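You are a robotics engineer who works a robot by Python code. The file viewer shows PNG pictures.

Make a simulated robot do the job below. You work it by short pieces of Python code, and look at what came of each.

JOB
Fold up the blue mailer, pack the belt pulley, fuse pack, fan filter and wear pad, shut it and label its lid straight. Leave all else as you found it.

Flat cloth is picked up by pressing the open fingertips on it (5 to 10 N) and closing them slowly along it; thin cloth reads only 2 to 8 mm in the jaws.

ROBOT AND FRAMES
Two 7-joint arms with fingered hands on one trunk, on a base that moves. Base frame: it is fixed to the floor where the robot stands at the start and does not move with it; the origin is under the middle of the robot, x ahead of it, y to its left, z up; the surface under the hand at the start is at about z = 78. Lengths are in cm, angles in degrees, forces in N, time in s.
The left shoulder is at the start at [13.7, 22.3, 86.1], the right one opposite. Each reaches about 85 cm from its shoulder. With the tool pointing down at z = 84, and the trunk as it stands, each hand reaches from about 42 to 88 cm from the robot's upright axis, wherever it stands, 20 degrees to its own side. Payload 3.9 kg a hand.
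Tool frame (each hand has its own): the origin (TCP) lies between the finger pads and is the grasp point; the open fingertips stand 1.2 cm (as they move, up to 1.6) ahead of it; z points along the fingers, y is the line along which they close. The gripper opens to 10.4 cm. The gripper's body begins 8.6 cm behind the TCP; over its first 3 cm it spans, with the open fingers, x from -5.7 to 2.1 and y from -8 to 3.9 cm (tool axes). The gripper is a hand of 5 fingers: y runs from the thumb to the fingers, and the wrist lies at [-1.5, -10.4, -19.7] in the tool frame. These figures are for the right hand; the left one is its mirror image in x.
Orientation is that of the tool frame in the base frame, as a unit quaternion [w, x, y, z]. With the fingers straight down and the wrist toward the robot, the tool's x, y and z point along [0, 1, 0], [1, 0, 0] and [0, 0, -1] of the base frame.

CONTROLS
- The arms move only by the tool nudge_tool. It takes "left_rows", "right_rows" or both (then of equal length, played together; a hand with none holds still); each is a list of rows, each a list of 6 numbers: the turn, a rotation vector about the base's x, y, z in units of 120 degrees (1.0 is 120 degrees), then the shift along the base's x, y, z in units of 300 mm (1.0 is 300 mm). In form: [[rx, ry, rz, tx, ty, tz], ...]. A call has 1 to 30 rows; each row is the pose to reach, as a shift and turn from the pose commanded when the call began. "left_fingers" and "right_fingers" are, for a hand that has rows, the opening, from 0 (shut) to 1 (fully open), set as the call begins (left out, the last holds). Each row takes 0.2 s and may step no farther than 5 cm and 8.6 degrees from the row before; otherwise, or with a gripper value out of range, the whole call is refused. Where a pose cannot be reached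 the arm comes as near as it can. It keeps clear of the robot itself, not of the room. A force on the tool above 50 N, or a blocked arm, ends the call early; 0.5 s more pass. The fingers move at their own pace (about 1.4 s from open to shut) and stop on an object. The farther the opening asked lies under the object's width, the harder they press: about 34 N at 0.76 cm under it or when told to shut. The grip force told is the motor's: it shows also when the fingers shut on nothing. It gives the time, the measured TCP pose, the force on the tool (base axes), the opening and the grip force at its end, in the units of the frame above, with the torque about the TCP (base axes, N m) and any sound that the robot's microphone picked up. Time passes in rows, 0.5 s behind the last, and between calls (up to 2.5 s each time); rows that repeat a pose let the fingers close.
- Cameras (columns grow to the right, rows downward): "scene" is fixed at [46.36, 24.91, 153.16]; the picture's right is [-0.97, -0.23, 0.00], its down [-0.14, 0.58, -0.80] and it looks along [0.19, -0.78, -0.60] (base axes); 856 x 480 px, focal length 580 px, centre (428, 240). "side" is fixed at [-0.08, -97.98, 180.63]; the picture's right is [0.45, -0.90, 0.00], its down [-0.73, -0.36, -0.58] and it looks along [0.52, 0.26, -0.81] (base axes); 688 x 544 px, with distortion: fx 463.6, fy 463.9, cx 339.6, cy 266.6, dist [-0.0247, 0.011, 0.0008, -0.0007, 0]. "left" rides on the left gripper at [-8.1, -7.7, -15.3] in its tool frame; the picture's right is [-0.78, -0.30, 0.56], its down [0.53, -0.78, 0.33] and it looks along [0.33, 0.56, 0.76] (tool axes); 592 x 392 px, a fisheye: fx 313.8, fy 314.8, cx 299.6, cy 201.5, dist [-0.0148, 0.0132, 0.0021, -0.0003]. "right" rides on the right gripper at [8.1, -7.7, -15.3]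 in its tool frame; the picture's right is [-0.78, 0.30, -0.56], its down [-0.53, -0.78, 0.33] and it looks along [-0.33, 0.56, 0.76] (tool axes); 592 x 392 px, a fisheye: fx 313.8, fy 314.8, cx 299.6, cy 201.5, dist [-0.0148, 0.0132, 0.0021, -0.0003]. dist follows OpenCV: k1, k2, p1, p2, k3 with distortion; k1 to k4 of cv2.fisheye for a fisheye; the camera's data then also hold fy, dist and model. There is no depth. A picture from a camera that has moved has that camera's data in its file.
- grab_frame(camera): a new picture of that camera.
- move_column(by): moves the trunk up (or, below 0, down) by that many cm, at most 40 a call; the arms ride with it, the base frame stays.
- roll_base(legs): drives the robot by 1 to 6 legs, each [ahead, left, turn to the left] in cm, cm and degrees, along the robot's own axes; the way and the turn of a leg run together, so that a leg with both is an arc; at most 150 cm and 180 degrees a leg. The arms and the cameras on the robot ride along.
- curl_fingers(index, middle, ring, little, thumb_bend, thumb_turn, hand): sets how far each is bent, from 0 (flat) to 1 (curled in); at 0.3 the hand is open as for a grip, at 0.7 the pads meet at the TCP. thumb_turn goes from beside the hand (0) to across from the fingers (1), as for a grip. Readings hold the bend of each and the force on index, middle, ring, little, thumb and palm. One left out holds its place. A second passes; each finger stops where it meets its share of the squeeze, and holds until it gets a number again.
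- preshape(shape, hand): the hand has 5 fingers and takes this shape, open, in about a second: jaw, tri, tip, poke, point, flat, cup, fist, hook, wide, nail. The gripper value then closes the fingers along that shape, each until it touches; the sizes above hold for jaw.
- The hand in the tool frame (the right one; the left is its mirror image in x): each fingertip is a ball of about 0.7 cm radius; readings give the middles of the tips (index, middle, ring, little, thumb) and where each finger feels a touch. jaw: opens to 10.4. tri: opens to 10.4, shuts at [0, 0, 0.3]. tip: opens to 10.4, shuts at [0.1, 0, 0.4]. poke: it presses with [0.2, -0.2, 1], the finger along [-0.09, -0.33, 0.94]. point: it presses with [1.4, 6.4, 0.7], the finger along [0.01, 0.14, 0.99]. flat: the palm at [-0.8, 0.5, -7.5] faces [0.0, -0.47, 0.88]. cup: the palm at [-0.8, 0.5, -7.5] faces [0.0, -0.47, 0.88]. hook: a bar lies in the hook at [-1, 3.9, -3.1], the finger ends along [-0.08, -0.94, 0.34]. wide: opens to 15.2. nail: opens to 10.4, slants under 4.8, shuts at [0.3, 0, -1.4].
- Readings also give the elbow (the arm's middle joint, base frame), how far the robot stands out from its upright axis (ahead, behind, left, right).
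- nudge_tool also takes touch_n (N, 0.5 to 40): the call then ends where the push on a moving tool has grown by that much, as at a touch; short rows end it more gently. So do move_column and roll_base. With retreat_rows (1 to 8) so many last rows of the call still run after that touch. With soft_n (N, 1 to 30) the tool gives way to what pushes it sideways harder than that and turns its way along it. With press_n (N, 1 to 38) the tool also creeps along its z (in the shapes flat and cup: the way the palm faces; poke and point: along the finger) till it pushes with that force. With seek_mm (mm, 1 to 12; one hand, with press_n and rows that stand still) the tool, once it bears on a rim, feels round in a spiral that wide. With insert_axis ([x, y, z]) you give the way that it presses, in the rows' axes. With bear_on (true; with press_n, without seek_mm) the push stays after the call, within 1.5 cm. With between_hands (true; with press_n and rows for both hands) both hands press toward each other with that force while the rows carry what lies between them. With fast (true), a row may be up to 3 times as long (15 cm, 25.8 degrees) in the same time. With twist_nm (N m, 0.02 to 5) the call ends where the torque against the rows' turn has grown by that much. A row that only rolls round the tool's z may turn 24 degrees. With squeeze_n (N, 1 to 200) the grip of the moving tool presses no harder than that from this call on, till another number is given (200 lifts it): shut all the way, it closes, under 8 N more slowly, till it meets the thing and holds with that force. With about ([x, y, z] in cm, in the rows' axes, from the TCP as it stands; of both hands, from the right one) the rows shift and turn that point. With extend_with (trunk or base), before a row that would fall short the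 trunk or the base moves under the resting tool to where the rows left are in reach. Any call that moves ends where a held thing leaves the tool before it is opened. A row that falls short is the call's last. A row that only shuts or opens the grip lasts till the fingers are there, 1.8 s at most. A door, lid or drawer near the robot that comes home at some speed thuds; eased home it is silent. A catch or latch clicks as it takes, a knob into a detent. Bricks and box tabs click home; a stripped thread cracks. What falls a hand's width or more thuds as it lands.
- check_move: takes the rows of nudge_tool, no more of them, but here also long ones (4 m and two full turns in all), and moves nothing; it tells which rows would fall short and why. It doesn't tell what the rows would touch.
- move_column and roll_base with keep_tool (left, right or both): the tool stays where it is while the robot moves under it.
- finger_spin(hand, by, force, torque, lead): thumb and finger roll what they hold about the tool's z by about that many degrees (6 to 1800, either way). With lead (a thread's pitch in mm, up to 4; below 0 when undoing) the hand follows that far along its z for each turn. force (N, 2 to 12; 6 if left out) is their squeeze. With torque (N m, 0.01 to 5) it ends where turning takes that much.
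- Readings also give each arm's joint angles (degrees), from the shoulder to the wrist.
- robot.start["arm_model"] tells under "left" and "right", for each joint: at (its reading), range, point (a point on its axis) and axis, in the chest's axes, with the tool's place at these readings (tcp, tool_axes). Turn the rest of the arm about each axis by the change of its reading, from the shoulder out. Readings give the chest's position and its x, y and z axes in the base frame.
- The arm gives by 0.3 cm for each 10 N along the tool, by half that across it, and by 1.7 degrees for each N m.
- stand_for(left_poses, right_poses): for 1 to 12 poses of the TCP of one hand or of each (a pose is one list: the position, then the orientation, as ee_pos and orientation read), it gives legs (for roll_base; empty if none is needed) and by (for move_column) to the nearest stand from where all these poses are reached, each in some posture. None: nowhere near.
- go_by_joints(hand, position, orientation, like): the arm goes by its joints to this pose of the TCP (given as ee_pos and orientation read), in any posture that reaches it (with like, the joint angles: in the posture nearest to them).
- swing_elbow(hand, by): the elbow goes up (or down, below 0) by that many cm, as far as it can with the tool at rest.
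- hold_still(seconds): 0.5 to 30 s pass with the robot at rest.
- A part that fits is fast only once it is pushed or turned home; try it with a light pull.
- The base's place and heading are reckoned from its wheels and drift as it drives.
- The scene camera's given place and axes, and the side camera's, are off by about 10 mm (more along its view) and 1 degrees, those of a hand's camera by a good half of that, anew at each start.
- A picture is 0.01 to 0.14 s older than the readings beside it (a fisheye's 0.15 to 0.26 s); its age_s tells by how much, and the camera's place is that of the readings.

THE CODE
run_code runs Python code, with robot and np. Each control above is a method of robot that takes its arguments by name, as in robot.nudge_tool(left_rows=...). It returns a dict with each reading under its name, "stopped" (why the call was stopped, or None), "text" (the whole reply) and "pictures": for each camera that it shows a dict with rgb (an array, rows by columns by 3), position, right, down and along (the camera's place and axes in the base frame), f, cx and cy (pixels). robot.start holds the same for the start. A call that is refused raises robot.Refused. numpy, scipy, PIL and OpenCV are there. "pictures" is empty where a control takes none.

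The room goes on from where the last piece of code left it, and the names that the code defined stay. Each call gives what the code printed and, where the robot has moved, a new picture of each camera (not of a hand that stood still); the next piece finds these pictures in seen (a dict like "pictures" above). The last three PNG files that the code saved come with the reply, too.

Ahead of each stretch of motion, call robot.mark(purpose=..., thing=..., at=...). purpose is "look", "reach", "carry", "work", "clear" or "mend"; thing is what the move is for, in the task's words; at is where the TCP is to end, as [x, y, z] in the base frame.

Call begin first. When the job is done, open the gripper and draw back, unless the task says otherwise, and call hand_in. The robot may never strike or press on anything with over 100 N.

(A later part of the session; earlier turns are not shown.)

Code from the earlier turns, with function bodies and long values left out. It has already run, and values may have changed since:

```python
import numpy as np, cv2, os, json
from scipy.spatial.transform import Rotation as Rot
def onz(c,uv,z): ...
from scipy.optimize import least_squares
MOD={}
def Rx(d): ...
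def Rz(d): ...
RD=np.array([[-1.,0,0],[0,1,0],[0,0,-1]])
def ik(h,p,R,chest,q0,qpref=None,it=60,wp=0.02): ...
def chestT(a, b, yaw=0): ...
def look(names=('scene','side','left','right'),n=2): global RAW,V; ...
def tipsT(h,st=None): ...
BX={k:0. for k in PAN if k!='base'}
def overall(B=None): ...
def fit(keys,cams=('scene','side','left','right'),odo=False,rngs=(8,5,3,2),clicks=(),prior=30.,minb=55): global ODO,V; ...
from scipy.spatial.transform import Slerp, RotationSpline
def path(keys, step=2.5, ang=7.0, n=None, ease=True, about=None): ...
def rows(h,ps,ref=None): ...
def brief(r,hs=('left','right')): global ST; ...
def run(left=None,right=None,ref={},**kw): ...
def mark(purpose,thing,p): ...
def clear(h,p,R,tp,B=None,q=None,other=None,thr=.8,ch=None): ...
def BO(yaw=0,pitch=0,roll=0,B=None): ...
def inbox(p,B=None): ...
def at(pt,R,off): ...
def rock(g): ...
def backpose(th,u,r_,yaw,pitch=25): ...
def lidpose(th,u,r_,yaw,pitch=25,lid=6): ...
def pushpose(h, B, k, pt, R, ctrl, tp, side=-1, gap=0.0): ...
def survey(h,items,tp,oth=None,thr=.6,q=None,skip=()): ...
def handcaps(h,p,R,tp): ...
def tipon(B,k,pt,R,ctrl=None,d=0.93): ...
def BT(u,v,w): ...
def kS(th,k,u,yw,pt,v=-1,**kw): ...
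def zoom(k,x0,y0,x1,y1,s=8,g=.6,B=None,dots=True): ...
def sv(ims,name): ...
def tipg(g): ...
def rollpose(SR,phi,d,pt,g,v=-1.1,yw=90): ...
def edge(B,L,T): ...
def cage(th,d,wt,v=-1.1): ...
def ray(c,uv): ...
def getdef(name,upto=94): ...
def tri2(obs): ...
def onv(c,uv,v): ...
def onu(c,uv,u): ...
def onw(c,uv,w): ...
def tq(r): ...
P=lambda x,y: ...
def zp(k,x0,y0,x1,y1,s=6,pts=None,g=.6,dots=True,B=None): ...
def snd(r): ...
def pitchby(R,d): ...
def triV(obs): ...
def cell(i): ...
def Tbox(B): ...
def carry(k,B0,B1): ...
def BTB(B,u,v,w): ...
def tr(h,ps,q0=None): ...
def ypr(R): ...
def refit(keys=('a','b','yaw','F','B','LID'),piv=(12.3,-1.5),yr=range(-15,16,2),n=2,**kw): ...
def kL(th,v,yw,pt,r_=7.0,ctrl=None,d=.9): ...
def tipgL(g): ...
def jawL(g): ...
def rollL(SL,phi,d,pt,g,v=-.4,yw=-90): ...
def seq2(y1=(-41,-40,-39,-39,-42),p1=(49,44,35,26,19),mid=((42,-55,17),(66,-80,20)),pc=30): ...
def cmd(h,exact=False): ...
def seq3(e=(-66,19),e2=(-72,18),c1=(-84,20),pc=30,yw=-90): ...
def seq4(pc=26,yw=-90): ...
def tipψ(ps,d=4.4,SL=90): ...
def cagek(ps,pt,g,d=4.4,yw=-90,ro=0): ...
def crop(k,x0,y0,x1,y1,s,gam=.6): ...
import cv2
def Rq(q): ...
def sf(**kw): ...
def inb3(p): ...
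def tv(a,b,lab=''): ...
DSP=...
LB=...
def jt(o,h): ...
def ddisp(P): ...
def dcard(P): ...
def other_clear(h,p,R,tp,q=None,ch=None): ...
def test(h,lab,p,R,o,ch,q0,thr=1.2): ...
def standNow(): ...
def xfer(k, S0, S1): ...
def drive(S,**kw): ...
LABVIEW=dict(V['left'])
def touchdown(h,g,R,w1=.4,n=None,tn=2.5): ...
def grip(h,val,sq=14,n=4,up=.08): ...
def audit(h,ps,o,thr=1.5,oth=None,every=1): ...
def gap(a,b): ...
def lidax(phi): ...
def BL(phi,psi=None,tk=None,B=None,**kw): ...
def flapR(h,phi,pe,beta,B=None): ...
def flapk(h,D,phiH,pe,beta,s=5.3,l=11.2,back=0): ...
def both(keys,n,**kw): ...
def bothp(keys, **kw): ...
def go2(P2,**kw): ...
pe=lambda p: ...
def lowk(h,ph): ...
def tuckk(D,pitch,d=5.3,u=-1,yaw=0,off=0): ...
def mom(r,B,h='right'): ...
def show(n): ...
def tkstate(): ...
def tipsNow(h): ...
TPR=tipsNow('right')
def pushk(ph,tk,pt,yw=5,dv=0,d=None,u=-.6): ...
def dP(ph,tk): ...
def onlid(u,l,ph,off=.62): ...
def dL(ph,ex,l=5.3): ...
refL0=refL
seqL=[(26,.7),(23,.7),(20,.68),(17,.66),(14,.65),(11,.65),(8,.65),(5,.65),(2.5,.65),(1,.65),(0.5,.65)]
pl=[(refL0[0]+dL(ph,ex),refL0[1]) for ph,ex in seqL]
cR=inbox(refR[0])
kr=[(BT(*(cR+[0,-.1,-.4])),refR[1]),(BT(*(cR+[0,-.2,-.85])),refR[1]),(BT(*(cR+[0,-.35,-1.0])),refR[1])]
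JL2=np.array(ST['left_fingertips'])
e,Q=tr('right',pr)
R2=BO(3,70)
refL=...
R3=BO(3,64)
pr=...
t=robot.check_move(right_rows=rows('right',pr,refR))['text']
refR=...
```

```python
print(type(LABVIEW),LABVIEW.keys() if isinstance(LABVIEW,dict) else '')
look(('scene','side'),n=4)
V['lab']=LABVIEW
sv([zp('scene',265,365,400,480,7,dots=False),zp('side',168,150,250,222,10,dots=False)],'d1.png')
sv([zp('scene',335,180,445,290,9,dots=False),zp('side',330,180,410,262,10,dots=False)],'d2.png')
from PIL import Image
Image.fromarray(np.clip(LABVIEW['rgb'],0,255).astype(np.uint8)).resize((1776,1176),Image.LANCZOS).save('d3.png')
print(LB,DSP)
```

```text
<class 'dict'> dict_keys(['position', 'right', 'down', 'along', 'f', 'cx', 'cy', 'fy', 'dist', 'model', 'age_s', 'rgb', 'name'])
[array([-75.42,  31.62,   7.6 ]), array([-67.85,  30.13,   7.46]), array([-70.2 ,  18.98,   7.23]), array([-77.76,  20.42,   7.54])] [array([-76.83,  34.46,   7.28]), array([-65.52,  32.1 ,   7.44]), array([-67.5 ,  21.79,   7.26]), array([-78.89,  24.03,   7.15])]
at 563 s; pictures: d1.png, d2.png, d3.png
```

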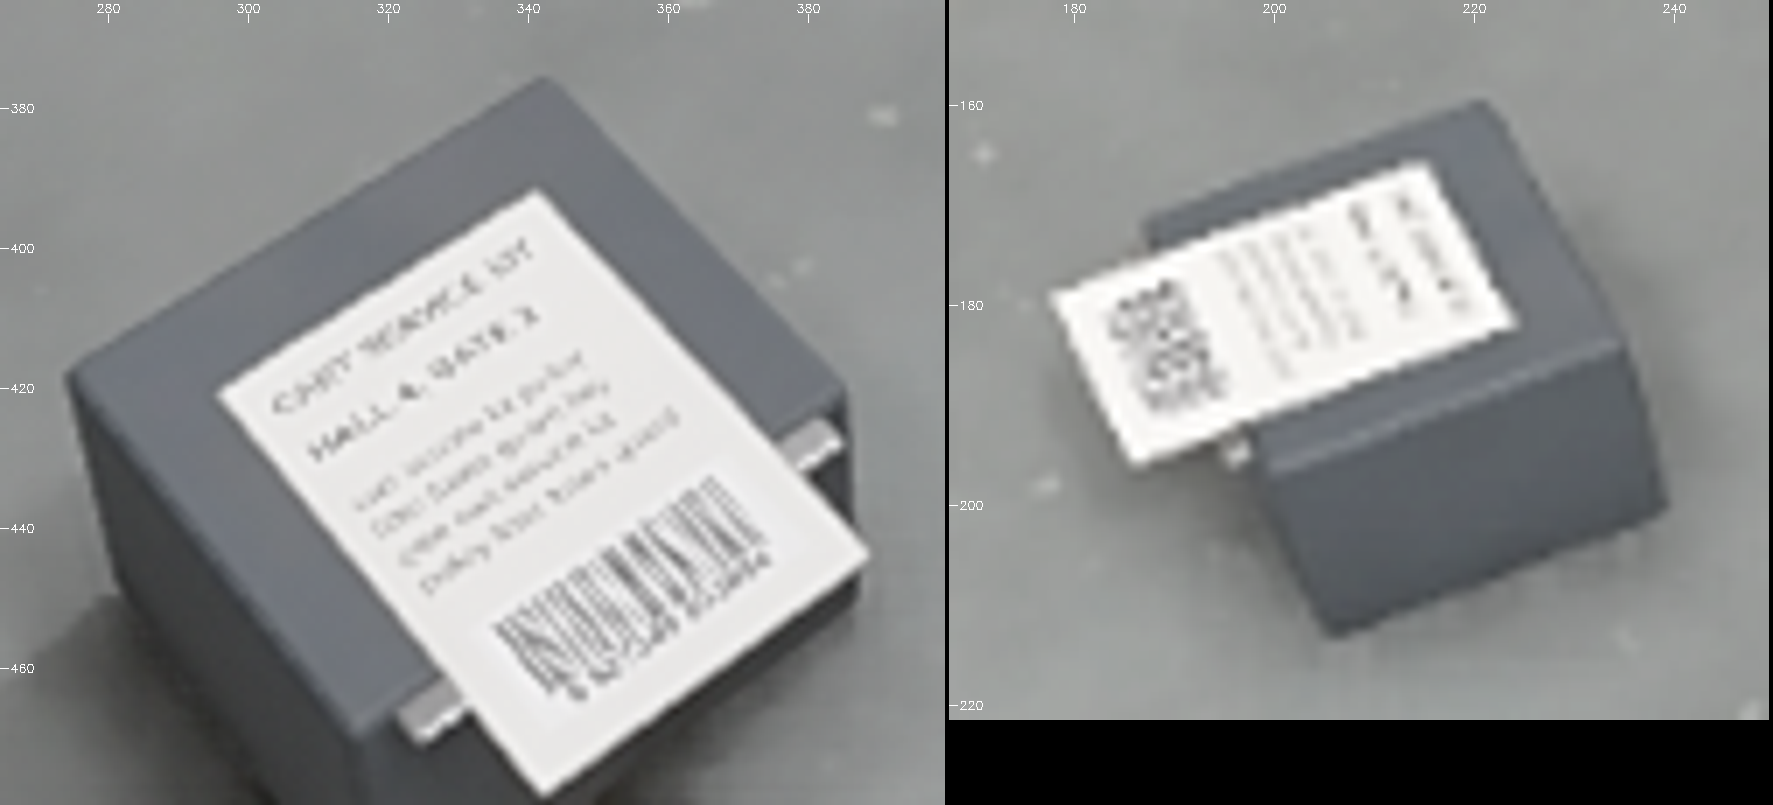

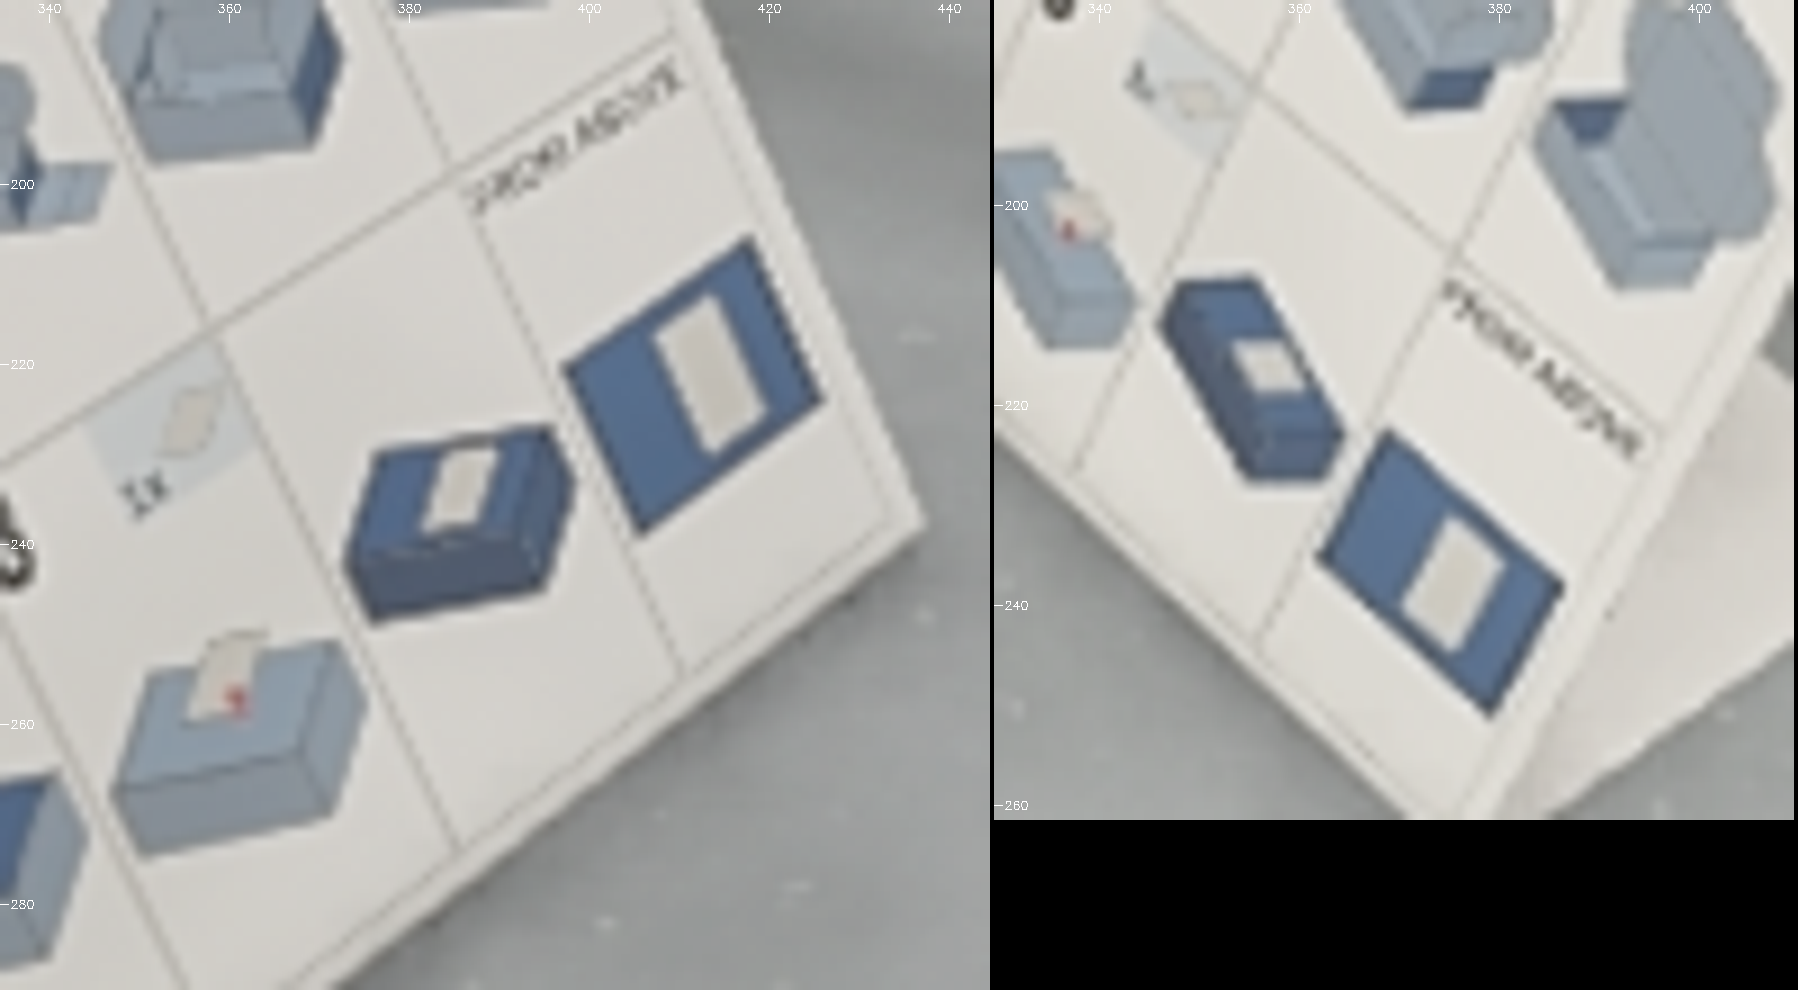

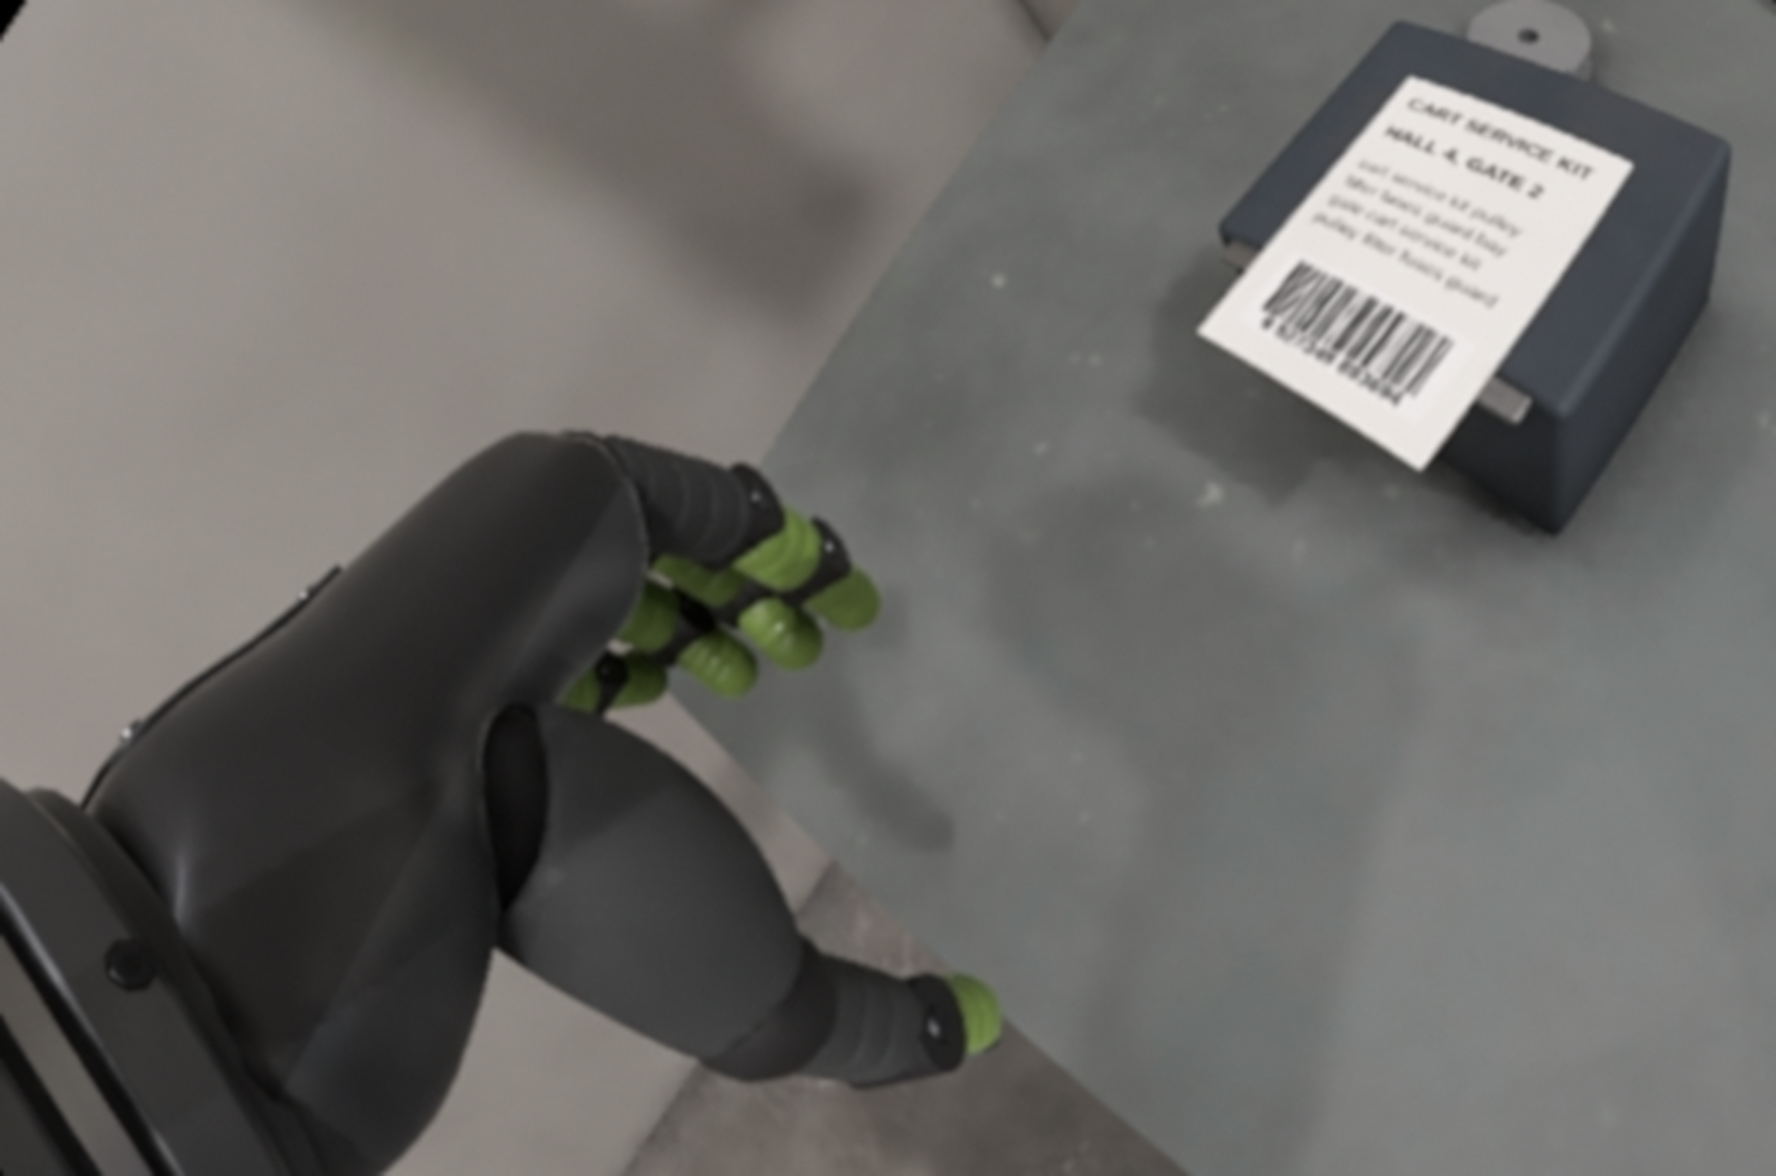

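```python
look(('scene','side'),n=8)
def rectq(img,quad,W=25.1,Hh=16.3,s=24,m=3):
    dst=np.float32([[m,m],[m+W,m],[m+W,m+Hh],[m,m+Hh]])*s
    M=cv2.getPerspectiveTransform(np.float32(quad),dst)
    return cv2.warpPerspective(np.clip(img,0,255).astype(np.uint8),M,(int((W+2*m)*s),int((Hh+2*m)*s)),flags=cv2.INTER_CUBIC),M
from scipy.optimize import minimize
def fitcard(img,quad):
    # render box+label model and fit to the picture
    g=img.astype(float);q=np.array(quad,float);x0,y0=(q.min(0)-3).astype(int);x1,y1=(q.max(0)+4).astype(int);sub=g[y0:y1,x0:x1];S=6
    yy,xx=np.mgrid[0:(y1-y0)*S,0:(x1-x0)*S];px=np.stack([(xx+.5)/S-.5+x0,(yy+.5)/S-.5+y0,np.ones_like(xx)],-1)
    def res(x):
        M=cv2.getPerspectiveTransform(np.float32(x[:8].reshape(4,2)),np.float32([[-12.55,8.15],[12.55,8.15],[12.55,-8.15],[-12.55,-8.15]]));U=px@M.T;U=U[...,:2]/U[...,2:]
        sg=lambda d:np.clip(.5+d/.3,0,1)
        b=sg(12.55-abs(U[...,0]))*sg(8.15-abs(U[...,1]));l=sg(x[10]-abs(U[...,0]-x[8]))*sg(x[11]-abs(U[...,1]-x[9]))
        f=lambda m:cv2.GaussianBlur(m,(0,0),.45*S).reshape(y1-y0,S,x1-x0,S).mean((1,3)).ravel()
        A=np.c_[np.ones(sub.shape[0]*sub.shape[1]),f(b),f(l)];c=np.linalg.lstsq(A,sub.reshape(-1,3),rcond=None)[0];return (A@c-sub.reshape(-1,3)).ravel()
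    s=least_squares(res,np.r_[q.ravel(),2,0,3.8,5.8],diff_step=None,x_scale=1,jac='3-point',loss='soft_l1',f_scale=8) if 0 else None
    x=np.r_[q.ravel(),2,0,3.8,5.8]
    for it in range(12):
        r0=res(x);J=np.array([(res(x+.05*np.eye(12)[i])-res(x-.05*np.eye(12)[i]))/.1 for i in range(12)]).T;x=x-np.linalg.lstsq(J,r0,rcond=None)[0]
    return x
xs=fitcard(V['scene']['rgb'],[(397,220.5),(418,206),(425.7,224),(405.7,239)]);xd=fitcard(V['side']['rgb'],[(369,222.3),(386.5,238),(379.3,251.3),(361.7,235)])
print(xs[8:].round(2),xd[8:].round(2))
a,_=rectq(V['scene']['rgb'],xs[:8].reshape(4,2));b,_=rectq(V['side']['rgb'],xd[:8].reshape(4,2));Image.fromarray(np.hstack([a,b])).save('d1.png')
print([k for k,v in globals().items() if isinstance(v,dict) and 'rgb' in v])
```

```text
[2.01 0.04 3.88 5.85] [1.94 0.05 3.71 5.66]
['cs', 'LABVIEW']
at 572 s; pictures: d1.png
```

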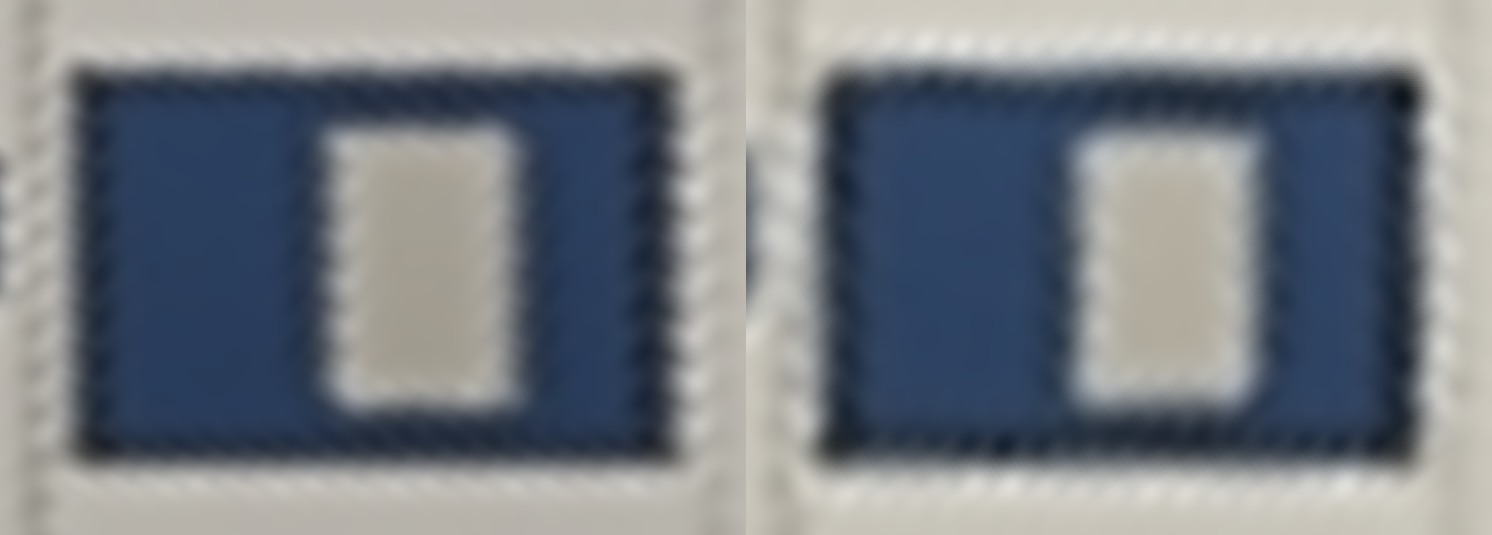

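```python
print({h:[j['range'] for j in robot.start['arm_model'][h]['joints']] if 'joints' in robot.start['arm_model'][h] else robot.start['arm_model'][h] for h in('left',)})
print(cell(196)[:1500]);print(getdef('ik'));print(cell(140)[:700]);print(standNow())
```

```text
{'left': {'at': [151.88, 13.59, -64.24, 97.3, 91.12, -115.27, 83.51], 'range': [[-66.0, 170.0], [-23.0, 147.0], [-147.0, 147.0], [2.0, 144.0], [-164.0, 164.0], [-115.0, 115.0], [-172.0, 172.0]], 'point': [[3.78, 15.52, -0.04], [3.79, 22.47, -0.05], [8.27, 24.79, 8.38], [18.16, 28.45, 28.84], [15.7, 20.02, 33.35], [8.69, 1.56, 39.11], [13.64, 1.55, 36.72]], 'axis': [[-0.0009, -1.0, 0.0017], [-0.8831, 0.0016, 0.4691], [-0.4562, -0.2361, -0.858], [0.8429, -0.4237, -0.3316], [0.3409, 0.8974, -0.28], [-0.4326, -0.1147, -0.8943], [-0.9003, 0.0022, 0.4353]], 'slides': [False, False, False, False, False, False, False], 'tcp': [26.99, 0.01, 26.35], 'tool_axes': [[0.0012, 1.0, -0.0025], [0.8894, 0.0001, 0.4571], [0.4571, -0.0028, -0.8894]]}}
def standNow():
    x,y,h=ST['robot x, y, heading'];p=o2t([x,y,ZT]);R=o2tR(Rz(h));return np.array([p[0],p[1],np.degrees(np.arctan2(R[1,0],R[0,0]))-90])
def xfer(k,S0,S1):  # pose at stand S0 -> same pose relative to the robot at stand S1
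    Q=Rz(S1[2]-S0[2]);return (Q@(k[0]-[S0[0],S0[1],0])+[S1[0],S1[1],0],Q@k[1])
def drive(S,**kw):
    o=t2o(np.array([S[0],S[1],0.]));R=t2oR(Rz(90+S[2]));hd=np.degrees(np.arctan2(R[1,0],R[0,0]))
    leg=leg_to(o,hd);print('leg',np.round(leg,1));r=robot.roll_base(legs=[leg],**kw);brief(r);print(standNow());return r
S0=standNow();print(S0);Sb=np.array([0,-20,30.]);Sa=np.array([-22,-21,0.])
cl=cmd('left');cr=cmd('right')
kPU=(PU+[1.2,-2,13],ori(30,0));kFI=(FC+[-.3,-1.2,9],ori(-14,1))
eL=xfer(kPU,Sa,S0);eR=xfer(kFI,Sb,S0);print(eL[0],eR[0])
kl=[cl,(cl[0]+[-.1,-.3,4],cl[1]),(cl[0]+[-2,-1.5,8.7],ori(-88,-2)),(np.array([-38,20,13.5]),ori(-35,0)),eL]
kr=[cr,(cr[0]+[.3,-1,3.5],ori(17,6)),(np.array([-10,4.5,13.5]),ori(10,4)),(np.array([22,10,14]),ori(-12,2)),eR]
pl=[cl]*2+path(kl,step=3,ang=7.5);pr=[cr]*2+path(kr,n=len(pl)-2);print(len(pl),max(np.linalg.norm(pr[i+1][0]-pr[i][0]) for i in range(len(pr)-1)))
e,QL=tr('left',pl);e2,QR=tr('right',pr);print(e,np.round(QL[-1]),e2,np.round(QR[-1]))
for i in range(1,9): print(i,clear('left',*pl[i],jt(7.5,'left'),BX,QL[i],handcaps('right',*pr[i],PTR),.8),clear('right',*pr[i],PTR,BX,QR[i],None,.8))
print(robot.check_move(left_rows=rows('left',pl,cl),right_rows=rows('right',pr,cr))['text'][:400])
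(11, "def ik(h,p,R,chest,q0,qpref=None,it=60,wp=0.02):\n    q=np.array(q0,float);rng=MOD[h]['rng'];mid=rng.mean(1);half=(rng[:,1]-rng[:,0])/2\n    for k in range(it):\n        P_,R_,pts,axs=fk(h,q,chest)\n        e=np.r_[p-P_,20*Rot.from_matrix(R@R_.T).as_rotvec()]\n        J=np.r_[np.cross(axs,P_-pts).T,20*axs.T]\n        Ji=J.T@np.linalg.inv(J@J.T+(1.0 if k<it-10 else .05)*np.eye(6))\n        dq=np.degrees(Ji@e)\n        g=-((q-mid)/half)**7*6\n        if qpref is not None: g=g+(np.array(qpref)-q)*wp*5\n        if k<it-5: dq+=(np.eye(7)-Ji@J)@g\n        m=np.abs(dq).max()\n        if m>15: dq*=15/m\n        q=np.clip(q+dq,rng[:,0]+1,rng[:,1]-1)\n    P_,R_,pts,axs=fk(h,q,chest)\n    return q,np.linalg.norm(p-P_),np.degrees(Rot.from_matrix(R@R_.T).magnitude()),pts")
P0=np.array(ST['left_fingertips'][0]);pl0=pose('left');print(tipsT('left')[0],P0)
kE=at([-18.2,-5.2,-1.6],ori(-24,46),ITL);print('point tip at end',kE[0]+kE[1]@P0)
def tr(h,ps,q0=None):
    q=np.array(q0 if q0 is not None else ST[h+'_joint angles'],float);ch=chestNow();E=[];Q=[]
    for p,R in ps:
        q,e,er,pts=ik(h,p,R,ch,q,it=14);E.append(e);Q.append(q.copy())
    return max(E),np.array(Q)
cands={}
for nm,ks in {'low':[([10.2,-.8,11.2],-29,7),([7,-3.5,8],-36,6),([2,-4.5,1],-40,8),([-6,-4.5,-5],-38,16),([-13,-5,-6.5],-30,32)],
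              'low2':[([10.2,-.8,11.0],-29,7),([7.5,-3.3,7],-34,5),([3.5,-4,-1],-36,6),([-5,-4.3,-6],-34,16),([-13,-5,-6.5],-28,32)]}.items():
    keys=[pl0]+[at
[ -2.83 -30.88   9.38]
at 572 s; pictures: none, as the robot has not moved
```

```python
LBa=np.array(LB);LC=LBa.mean(0);ax=(LBa[0]+LBa[1]-LBa[2]-LBa[3])/2;LY=np.degrees(np.arctan2(-ax[0],ax[1]));print(LC,LY,np.linalg.norm(ax))
LF=(LBa[2]+LBa[3])/2
def pick(dl,pt=60,inn=1.3): return (LF+Rz(LY)@[0,inn,0],Rz(LY)@Rx(pt-90)@Rz(dl)@Rx(90)@RD)
def place(dl,pt=60): return (BT(2,-4.2,9.6),Rz(BX['yaw'])@Rx(pt-90)@Rz(dl)@Rx(90)@RD)
rng=MOD['left']['rng']
def best(h,k,S,seeds):
    ch=chestT(*S);out=[]
    for s in seeds:
        q,e,er,pts=ik(h,*k,ch,s,it=40)
        if e<.2 and er<1: out.append((np.minimum(q-MOD[h]['rng'][:,0],MOD[h]['rng'][:,1]-q).min(),q,pts))
    return max(out,key=lambda x:x[0]) if out else None
seeds=[[2,13,-46,109,92,38,-90],[20,40,-60,90,90,50,-60],[0,10,10,100,30,60,-30]]
for lab,f,Ss in(('pick',pick,[(-22,-21,0),(-30,-26,0),(-35,-28,5),(-40,-30,5),(-45,-31,9),(-50,-31,0),(-55,-31,0)]),('place',place,[(-22,-21,0),(-12,-26,0),(-2.8,-31,9.4),(3,-31,12),(10,-31,15)])):
    for dl in(0,-20):
        for S in Ss:
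            b=best('left',f(dl),S,seeds)
            print(lab,dl,S,None if b is None else (round(b[0]),b[1].round().tolist(),'elb',b[2][3].round().tolist(),'wr',b[2][5].round().tolist()))
```

```text
[-72.81  25.29   7.46] -11.856403456959935 11.416915869667248
pick 0 (-22, -21, 0) (51, [7.0, 87.0, -60.0, 86.0, 75.0, 64.0, 8.0], 'elb', [-77.0, -17.0, 33.0], 'wr', [-80.0, -1.0, 8.0])
pick 0 (-30, -26, 0) (49, [-14.0, 72.0, -20.0, 95.0, 67.0, 41.0, -2.0], 'elb', [-84.0, -25.0, 26.0], 'wr', [-80.0, -1.0, 8.0])
pick 0 (-35, -28, 5) (48, [-2.0, 52.0, -15.0, 96.0, 43.0, 20.0, 6.0], 'elb', [-83.0, -30.0, 16.0], 'wr', [-80.0, -1.0, 8.0])
pick 0 (-40, -30, 5) (45, [2.0, 44.0, -15.0, 99.0, 43.0, 12.0, -2.0], 'elb', [-85.0, -30.0, 13.0], 'wr', [-80.0, -1.0, 8.0])
pick 0 (-45, -31, 9) (45, [14.0, 42.0, -32.0, 99.0, 79.0, 15.0, -38.0], 'elb', [-89.0, -29.0, 12.0], 'wr', [-80.0, -1.0, 8.0])
pick 0 (-50, -31, 0) (37, [1.0, 39.0, -22.0, 107.0, 95.0, 18.0, -61.0], 'elb', [-93.0, -28.0, 11.0], 'wr', [-80.0, -1.0, 8.0])
pick 0 (-55, -31, 0) (35, [4.0, 35.0, -28.0, 109.0, 105.0, 22.0, -76.0], 'elb', [-95.0, -26.0, 9.0], 'wr', [-80.0, -1.0, 8.0])
pick -20 (-22, -21, 0) (51, [-13.0, 71.0, -16.0, 67.0, 27.0, 64.0, 53.0], 'elb', [-75.0, -20.0, 25.0], 'wr', [-86.0, 2.0, 7.0])
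pick -20 (-30, -26, 0) (63, [-3.0, 68.0, -22.0, 78.0, 29.0, 50.0, 45.0], 'elb', [-83.0, -23.0, 24.0], 'wr', [-86.0, 2.0, 7.0])
pick -20 (-35, -28, 5) (63, [15.0, 62.0, -37.0, 81.0, 26.0, 40.0, 44.0], 'elb', [-86.0, -25.0, 21.0], 'wr', [-86.0, 2.0, 7.0])
pick -20 (-40, -30, 5) (59, [19.0, 58.0, -41.0, 85.0, 30.0, 33.0, 37.0], 'elb', [-90.0, -25.0, 19.0], 'wr', [-86.0, 2.0, 7.0])
pick -20 (-45, -31, 9) (58, [29.0, 51.0, -50.0, 86.0, 33.0, 27.0, 31.0], 'elb', [-93.0, -25.0, 17.0], 'wr', [-86.0, 2.0, 7.0])
pick -20 (-50, -31, 0) (46, [9.0, 51.0, -31.0, 98.0, 41.0, 22.0, 16.0], 'elb', [-97.0, -25.0, 16.0], 'wr', [-86.0, 2.0, 7.0])
pick -20 (-55, -31, 0) (43, [8.0, 43.0, -29.0, 101.0, 43.0, 15.0, 6.0], 'elb', [-99.0, -25.0, 12.0], 'wr', [-86.0, 2.0, 7.0])
place 0 (-22, -21, 0) (4, [12.0, -19.0, -72.0, 79.0, 86.0, 89.0, -100.0], 'elb', [-32.0, -13.0, 7.0], 'wr', [-3.0, -5.0, 10.0])
place 0 (-12, -26, 0) (18, [12.0, -5.0, -63.0, 96.0, 91.0, 79.0, -104.0], 'elb', [-30.0, -18.0, 5.0], 'wr', [-3.0, -5.0, 10.0])
place 0 (-2.8, -31, 9.4) (25, [18.0, 2.0, -60.0, 98.0, 102.0, 68.0, -102.0], 'elb', [-26.0, -23.0, 5.0], 'wr', [-3.0, -5.0, 10.0])
place 0 (3, -31, 12) (32, [18.0, 9.0, -57.0, 103.0, 106.0, 63.0, -101.0], 'elb', [-25.0, -25.0, 5.0], 'wr', [-3.0, -5.0, 10.0])
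place 0 (10, -31, 15) (37, [19.0, 17.0, -54.0, 107.0, 112.0, 58.0, -99.0], 'elb', [-23.0, -27.0, 6.0], 'wr', [-3.0, -5.0, 10.0])
place -20 (-22, -21, 0) (16, [11.0, -7.0, -72.0, 94.0, 90.0, 72.0, -91.0], 'elb', [-38.0, -14.0, 5.0], 'wr', [-10.0, -5.0, 10.0])
place -20 (-12, -26, 0) (30, [12.0, 7.0, -63.0, 106.0, 98.0, 64.0, -91.0], 'elb', [-37.0, -18.0, 4.0], 'wr', [-10.0, -5.0, 10.0])
place -20 (-2.8, -31, 9.4) (37, [18.0, 14.0, -59.0, 105.0, 108.0, 51.0, -87.0], 'elb', [-33.0, -24.0, 6.0], 'wr', [-10.0, -5.0, 10.0])
place -20 (3, -31, 12) (36, [19.0, 21.0, -57.0, 108.0, 111.0, 47.0, -84.0], 'elb', [-32.0, -26.0, 7.0], 'wr', [-10.0, -5.0, 10.0])
place -20 (10, -31, 15) (35, [10.0, 20.0, -39.0, 109.0, 112.0, 28.0, -87.0], 'elb', [-23.0, -32.0, 6.0], 'wr', [-10.0, -5.0, 10.0])
at 572 s; pictures: none, as the robot has not moved
```

```python
S0=standNow();cl=refL
print('wall corner',inbox(onz(V['side'],(236,110),0)[0]) if 0 else '', [onz(V['side'],uv,w).round(0) for uv,w in(((93,188),0),((277,100),0))])
c=V['side']
def ray(c,uv):
    a=onz(c,uv,0)[0];return c['position'],a-c['position']
for uv in((217,10),(234,100)):
    o,d=ray(c,uv);t=(72-o[1])/d[1];print('corner on back wall',(o+t*d).round())
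for S1 in[(-18,-26,0),(-20,-28,0),(-16,-25,3),(-20,-29,-5)]:
    for dl in(-10,-20):
        kp=pick(dl);kq=place(dl);pre=(kp[0]+Rz(LY+dl)@[0,-7,2],kp[1]);up=(kp[0]+[2,-3,9],kp[1]);hov=(kq[0]+[-2,-2,6],kq[1])
        ks=[xfer(k,S1,S0) for k in(pre,kp,up,hov,kq)]
        ps=path([cl,(cl[0]+[-3,-2,8],cl[1]),ks[0]],n=12)+[ks[1],ks[2]]+path([ks[2],ks[3]],n=12)+[ks[4]]
        t=robot.check_move(left_rows=rows('left',ps,cl))['text'];e,Q=tr('left',ps)
        print(S1,dl,t[:260].split('left fingertips')[0].strip(),'|',round(e,1),Q[12].round(),Q[-1].round())
```

```text
wall corner  [array([[-100.,    1.,    0.]]), array([[-99.,  70.,   0.]])]
Traceback (most recent call last):
  File "code2", line 31, in onz
    D=ray(c,uv);t=(z-c['position'][2])/D[:,2]
  File "code258", line 5, in ray
    a=onz(c,uv,0)[0];return c['position'],a-c['position']
      ~~~^^^^^^^^
  File "code2", line 31, in onz
    D=ray(c,uv);t=(z-c['position'][2])/D[:,2]
  File "code258", line 5, in ray
    a=onz(c,uv,0)[0];return c['position'],a-c['position']
      ~~~^^^^^^^^
RecursionError: maximum recursion depth exceeded
at 572 s; pictures: none, as the robot has not moved
```

```python
d_=getdef('ray');print(d_);exec(d_[1])
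c=V['side'];print(onz(c,(93,188),0))
for uv in((217,10),(234,100)):
    o=c['position'];d=ray(c,uv)[0];t=(72-o[1])/d[1];print('corner on back wall',(o+t*d).round())
for S1 in[(-18,-26,0),(-20,-28,0),(-16,-25,3),(-20,-29,-5)]:
    for dl in(-10,-20):
        kp=pick(dl);kq=place(dl);pre=(kp[0]+Rz(LY+dl)@[0,-7,2],kp[1]);up=(kp[0]+[2,-3,9],kp[1]);hov=(kq[0]+[-2,-2,6],kq[1])
        ks=[xfer(k,S1,S0) for k in(pre,kp,up,hov,kq)]
        ps=path([cl,(cl[0]+[-3,-2,8],cl[1]),ks[0]],n=12)+[ks[1],ks[2]]+path([ks[2],ks[3]],n=12)+[ks[4]]
        t=robot.check_move(left_rows=rows('left',ps,cl))['text'];e,Q=tr('left',ps)
        print(S1,dl,t[:260].split('left fingertips')[0].strip(),'|',round(e,1),Q[12].round(),Q[-1].round())
```

```text
(2, "def ray(c,uv):\n    uv=np.atleast_2d(np.asarray(uv,float))\n    fx=c['f'];fy=c.get('fy',fx);m=c.get('model')\n    K=np.array([[fx,0,c['cx']],[0,fy,c['cy']],[0,0,1]])\n    if m=='fisheye':\n        u=(uv[:,0]-c['cx'])/fx;v=(uv[:,1]-c['cy'])/fy;td=np.hypot(u,v);th=td.copy();k=c['dist']\n        for i in range(20): th=td/(1+k[0]*th**2+k[1]*th**4+k[2]*th**6+k[3]*th**8)\n        s=np.sin(th)/np.maximum(td,1e-9);d=np.stack([u*s,v*s,np.cos(th)],1)\n    else:\n        p=cv2.undistortPoints(uv.reshape(-1,1,2),K,np.array(c['dist']) if m=='radial' else None).reshape(-1,2)\n        d=np.c_[p,np.ones(len(p))]\n    D=d@np.array([c['right'],c['down'],c['along']])\n    return D/np.linalg.norm(D,axis=1)[:,None]")
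[[-99.74   0.57   0.  ]]
corner on back wall [-136.   72.   18.]
corner on back wall [-138.   72.  -22.]
(-18, -26, 0) -10 left hand would fall short: row 22, 27 (row 22: the arm would meet the robot's body; short by 5.4 cm and 2.0 degrees; the last pose is in reach with the trunk moved by -5.0 cm; with extend_with the robot looks for a place from which the rows are in reach)
left | 16.5 [ 169.  137. -146.   64.  140.  -59.  -95.] [ 25.  -5. -77.  92. 104.  87. -96.]
(-18, -26, 0) -20 left hand would fall short: row 27 (row 27: the arm would meet the other arm; short by 4.6 cm and 0.0 degrees; the last pose is in reach with the trunk moved by -5.0 cm; with extend_with the robot looks for a place from which the rows are in reach)
left finger | 22.6 [ 11.  47.  19.  47. 143. -73. -95.] [-16. -22. -36.  98.  50.  28. -76.]
(-20, -28, 0) -10 left hand would fall short: row 26, 27 (row 26: the arm would meet the robot's body; short by 1.0 cm and 0.0 degrees; the last pose is in reach with the trunk moved by -5.0 cm; with extend_with the robot looks for a place from which the rows are in reach)
left | 27.0 [  52.   83.  -95.   46.  163.  -76. -124.] [ 29.  -8. -77.  85. 106.  87. -93.]
(-20, -28, 0) -20 left hand would fall short: row 27 (row 27: the arm would meet the robot's body; short by 5.4 cm and 0.0 degrees; the last pose is in reach with the trunk moved by -5.0 cm; with extend_with the robot looks for a place from which the rows are in reach)
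left fin | 16.9 [ 14.  42.  24.  50. 134. -71. -91.] [-12. -22. -34.  92.  47.  28. -74.]
(-16, -25, 3) -10 left hand would fall short: row 22, 27 (row 22: the arm would meet the robot's body; short by 3.8 cm and 1.0 degrees; the last pose is in reach with the trunk moved by -5.0 cm; with extend_with the robot looks for a place from which the rows are in reach)
left | 26.3 [   7.   71.  -23.   48.  163.  -68. -116.] [ 11.  -7. -66.  95.  91.  70. -98.]
(-16, -25, 3) -20 left hand would fall short: row 27 (row 27: the arm would meet the other arm; short by 4.1 cm and 0.0 degrees; the last pose is in reach with the trunk moved by -5.0 cm; with extend_with the robot looks for a place from which the rows are in reach)
left finger | 10.8 [ 23.  44.  24.  37. 129. -81. -93.] [-20. -22. -36. 101.  42.  22. -70.]
(-20, -29, -5) -10 left hand would fall short: row 21, 27 (row 21: the arm would meet the robot's body; short by 1.8 cm and 1.0 degrees; the last pose is in reach with the trunk moved by -5.0 cm; with extend_with the robot looks for a place from which the rows are in reach)
left | 13.5 [ 169.  137. -146.   65.  143.  -55.  -97.] [ 28.  -6. -74.  87. 106.  88. -94.]
(-20, -29, -5) -20 left hand would fall short: row 22, 27 (row 22: the arm would meet the robot's body; short by 2.5 cm and 1.0 degrees; the last pose is in reach with the trunk moved by -5.0 cm; with extend_with the robot looks for a place from which the rows are in reach)
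left | 17.5 [ 169.  133. -146.   54.  143.  -68.  -93.] [ 33.   2. -80.  93. 112.  86. -86.]
at 576 s; pictures: scene, side
```

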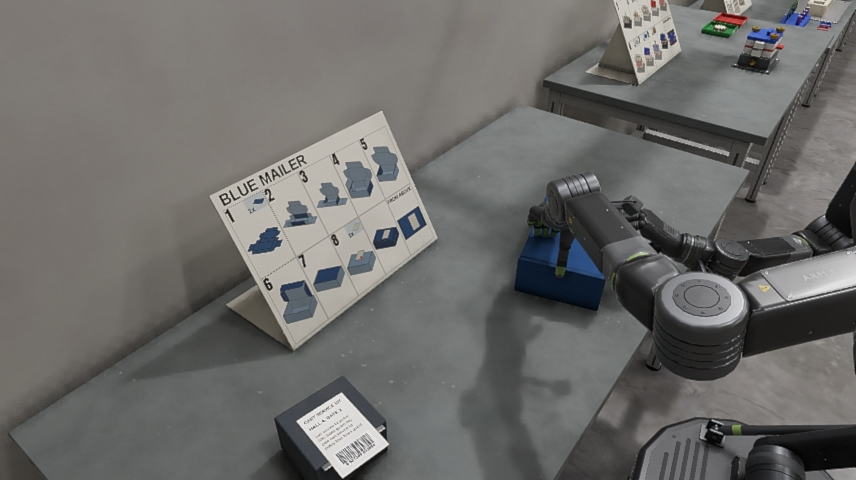

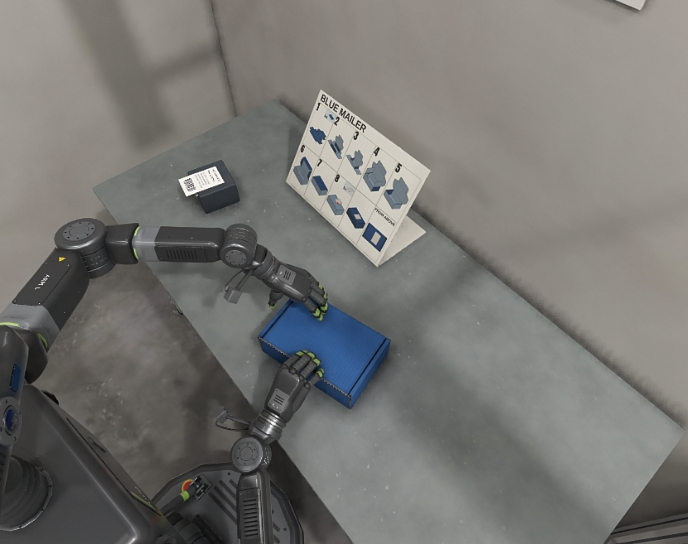

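```python
Sp=np.array([-38,-30,6.]);Sq=np.array([2,-31,11.])
kp=pick(0,inn=1.45);kp=(np.r_[kp[0][:2],7.6],kp[1]);pre=(kp[0]+Rz(LY)@[0,-7.5,2.2],kp[1])
eL=xfer(pre,Sp,S0);kW=(BT(14,2.5,15),BO(48,42));eR=xfer(kW,Sq,S0);print(eL[0].round(1),ypr(eL[1]),inbox(eR[0]).round(1))
cl=refL;cr=refR
sl=Slerp([0,1],Rot.from_matrix([cl[1],eL[1]]))
kl=[cl,(cl[0]+[0,0,1.6],cl[1]),(cl[0]+[-2.5,-.8,5.5],sl(.08).as_matrix()),(np.array([-32,14.5,14.5]),sl(.55).as_matrix()),eL]
kr=[cr,(cr[0]+[0,-.1,1.8],cr[1]),(BT(1,-6.5,13),BO(9,61)),(BT(5.5,-2,15.5),BO(30,50)),eR]
pl=path(kl,step=2.5,ang=6.5);pr=path(kr,n=len(pl));print(len(pl))
e,QL=tr('left',pl);e2,QR=tr('right',pr);print(e,e2)
JL2=np.array(ST['left_fingertips']);TPR=np.array(ST['right_fingertips'])
for i in range(len(pl)): print(i,QL[i].round(),QR[i].round(),clear('left',*pl[i],JL2 if i<4 else jt(4,'left'),BX,QL[i],handcaps('right',*pr[i],TPR),1.2),clear('right',*pr[i],TPR,BX,QR[i],None,1.0))
print(robot.check_move(left_rows=rows('left',pl,cl),right_rows=rows('right',pr,cr))['text'][:300])
```

```text
[-42.6  10.6   9.8] [-8.5 60.  -0. ] [11.   3.5 15. ]
14
3.4307148972040065e-14 5.824852576122053e-14
0 [ 79.  37. -82.  88.  89. -53. -17.] [  3.  13. -45. 110.  94.  38. -92.] {'f0/LID': 0.7, 'f2/LID': 1.0, 'f1/LID': 0.7} {'f3/F': 0.9, 'f3/LID': 0.4, 'f0/LID': 0.2, 'f2/LID': 0.3, 'f1/LID': 0.2, 'f3/TK': 0.6}
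1 [ 80.  40. -80.  92.  89. -53. -14.] [  3.  14. -44. 114. 100.  37. -99.] {} {}
2 [ 80.  44. -78.  96.  88. -52. -13.] [   4.   16.  -44.  119.  111.   36. -107.] {} {}
3 [ 78.  50. -77. 102.  84. -46.  -9.] [   7.   21.  -44.  122.  121.   37. -111.] {} {}
4 [ 74.  56. -76. 107.  79. -39.  -5.] [  12.   27.  -46.  125.  131.   38. -113.] {} {}
5 [ 71.  62. -75. 112.  72. -32.   1.] [  20.   35.  -50.  126.  140.   39. -111.] {} {}
6 [ 66.  67. -73. 116.  63. -25.   8.] [  29.   42.  -55.  125.  147.   37. -106.] {} {}
7 [ 57.  72. -68. 119.  49. -18.  20.] [ 40.  48. -63. 123. 152.  33. -99.] {} {}
8 [ 41.  74. -55. 120.  29. -13.  38.] [ 51.  53. -72. 119. 152.  27. -90.] {} {}
9 [ 15.  72. -31. 120.  10.  -9.  52.] [ 61.  55. -81. 116. 149.  21. -81.] {} {}
10 [ -3.  65. -13. 119.   1.  -5.  54.] [ 68.  56. -86. 111. 143.  13. -71.] {} {}
11 [-11.  55.  -3. 117.  -4.   0.  52.] [ 68.  56. -83. 106. 134.   4. -62.] {} {}
12 [-15.  46.   3. 113.  -6.   7.  49.] [ 62.  54. -72.  99. 127.  -9. -57.] {} {}
13 [-16.  42.   5. 110.  -7.  11.  48.] [ 58.  52. -65.  96. 124. -16. -57.] {} {}
every row is in reach
left fingertips at the last pose, as now bent (base frame): [[44.9, -42.5, 92.8], [45.9, -41.1, 92.8], [46.4, -39.6, 93.0], [45.8, -37.3, 93.8], [40.1, -38.8, 82.8]]
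right fingertips at the last pose, as now bent (base frame): [[41.8, -83.7, 93.5], [43.2, -85.2, 93.3], [43.8, -
at 579 s; pictures: scene, side
```

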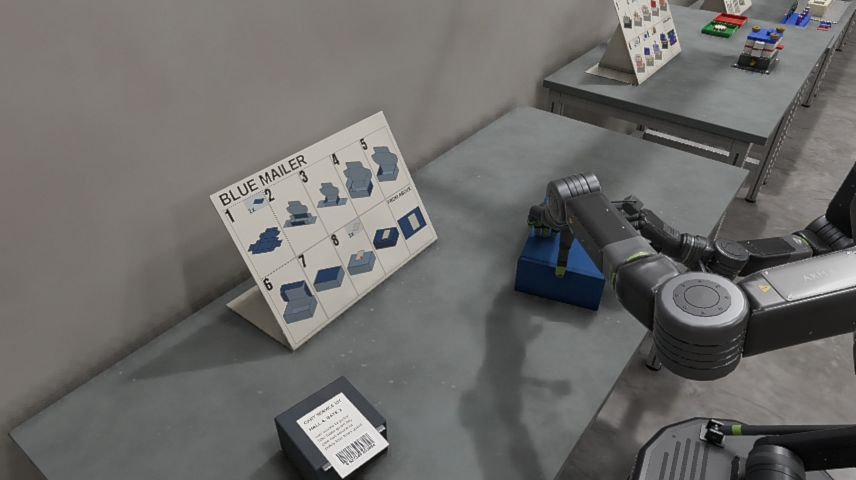

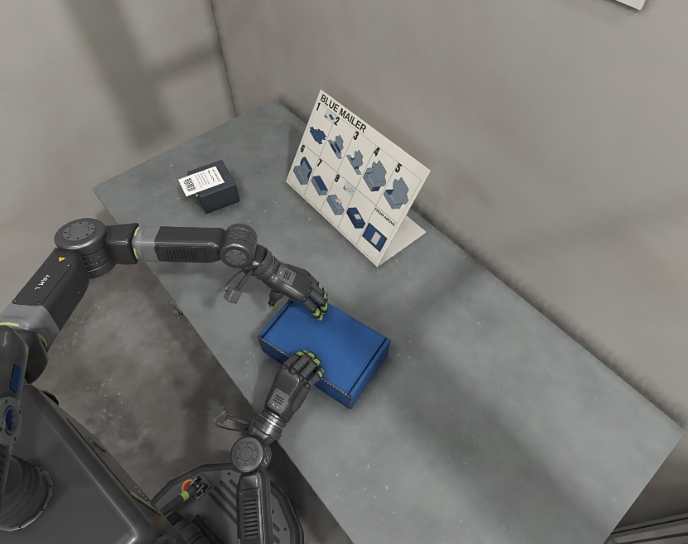

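```python
Sp=np.array([-34,-29,4.]);Sq=np.array([2,-31,11.])
eL=xfer(pre,Sp,S0);kW=(BT(13,3.5,14.5),BO(72,25));eR=xfer(kW,Sq,S0);print(eL[0].round(1),ypr(eL[1]),inbox(eR[0]).round(1))
sl=Slerp([0,1],Rot.from_matrix([cl[1],eL[1]]))
kl=[cl,(cl[0]+[0,0,1.6],cl[1]),(cl[0]+[-2.8,-.8,5.5],sl(.08).as_matrix()),(np.array([-34,14.5,14.5]),sl(.55).as_matrix()),eL]
kr=[cr,(cr[0]+[0,-.1,1.8],cr[1]),(BT(.5,-6,13.8),BO(6,57)),(BT(4.5,-1,17),BO(30,36)),eR]
pr=path(kr,step=2.5,ang=6.5);pl=path(kl,n=len(pr));print(len(pl))
e,QL=tr('left',pl);e2,QR=tr('right',pr);print(e,e2)
for i in range(len(pl)): print(i,QL[i].round(),QR[i].round(),clear('left',*pl[i],JL2 if i<4 else jt(4,'left'),BX,QL[i],handcaps('right',*pr[i],TPR),1.2),clear('right',*pr[i],TPR,BX,QR[i],None,1.5))
print(robot.check_move(left_rows=rows('left',pl,cl),right_rows=rows('right',pr,cr))['text'][:100])
print((eR[0]+TPR@eR[1].T).round(1))
```

```text
[-47.9   7.8   9.8] [-6.5 60.   0. ] [10.   4.5 14.5]
16
4.746563752138182e-14 2.1817208198582585
0 [ 79.  37. -82.  88.  89. -53. -17.] [  3.  13. -45. 111.  95.  38. -93.] {'f0/LID': 0.6, 'f2/LID': 1.0, 'f1/LID': 0.6} {'f3/F': 1.1, 'th/F': 1.2, 'f3/LID': 0.7, 'f0/LID': 0.5, 'f2/LID': 0.6, 'f1/LID': 0.5, 'f3/TK': 0.8}
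1 [ 80.  40. -80.  91.  88. -53. -15.] [   3.   13.  -43.  117.  108.   37. -107.] {} {'th/F': 1.5}
2 [ 80.  44. -78.  95.  88. -53. -14.] [   7.   16.  -44.  123.  125.   42. -119.] {} {}
3 [ 78.  49. -77. 100.  85. -48. -11.] [  14.   22.  -47.  126.  138.   48. -124.] {} {}
4 [ 75.  55. -76. 106.  81. -41.  -7.] [  25.   30.  -51.  128.  152.   51. -123.] {} {}
5 [ 71.  61. -75. 110.  76. -34.  -3.] [  38.   39.  -59.  128.  163.   52. -117.] {} {}
6 [ 67.  67. -73. 114.  69. -26.   3.] [  63.   47.  -80.  126.  163.   49. -102.] {} {}
7 [ 60.  73. -70. 117.  58. -18.  13.] [  93.   48. -111.  123.  163.   42.  -80.] {} {}
8 [ 48.  76. -61. 118.  40. -11.  28.] [ 109.   44. -128.  118.  163.   32.  -63.] {} {}
9 [ 26.  77. -41. 119.  22.  -7.  44.] [ 112.   44. -131.  113.  154.   21.  -54.] {} {}
10 [  2.  74. -17. 118.  11.  -4.  50.] [ 109.   46. -126.  107.  141.    9.  -45.] {} {}
11 [-12.  67.  -3. 117.   7.  -1.  50.] [  97.   49. -109.  101.  127.   -7.  -40.] {} {}
12 [-18.  61.   4. 115.   5.   4.  48.] [ 84.  49. -90.  93. 125. -23. -47.] {} {}
13 [-21.  54.   8. 113.   4.   9.  46.] [ 78.  46. -80.  85. 127. -36. -55.] {} {}
14 [-22.  48.  11. 109.   3.  14.  44.] [ 74.  42. -74.  77. 127. -48. -62.] {} {}
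15 [-23.  46.  12. 107.   3.  17.  44.] [ 73.  39. -69.  72. 126. -54. -65.] {} {}
every row is in reach
left fingertips at the last pose, as now bent (base frame): [[44.5, -36.4, 92.
[[-3.3 27.1 14.5]
 [-3.3 28.9 14.4]
 [-3.  30.6 14.7]
 [-1.8 32.1 15.7]
 [ 4.  23.5 12.2]]
at 581 s; pictures: scene, side
```

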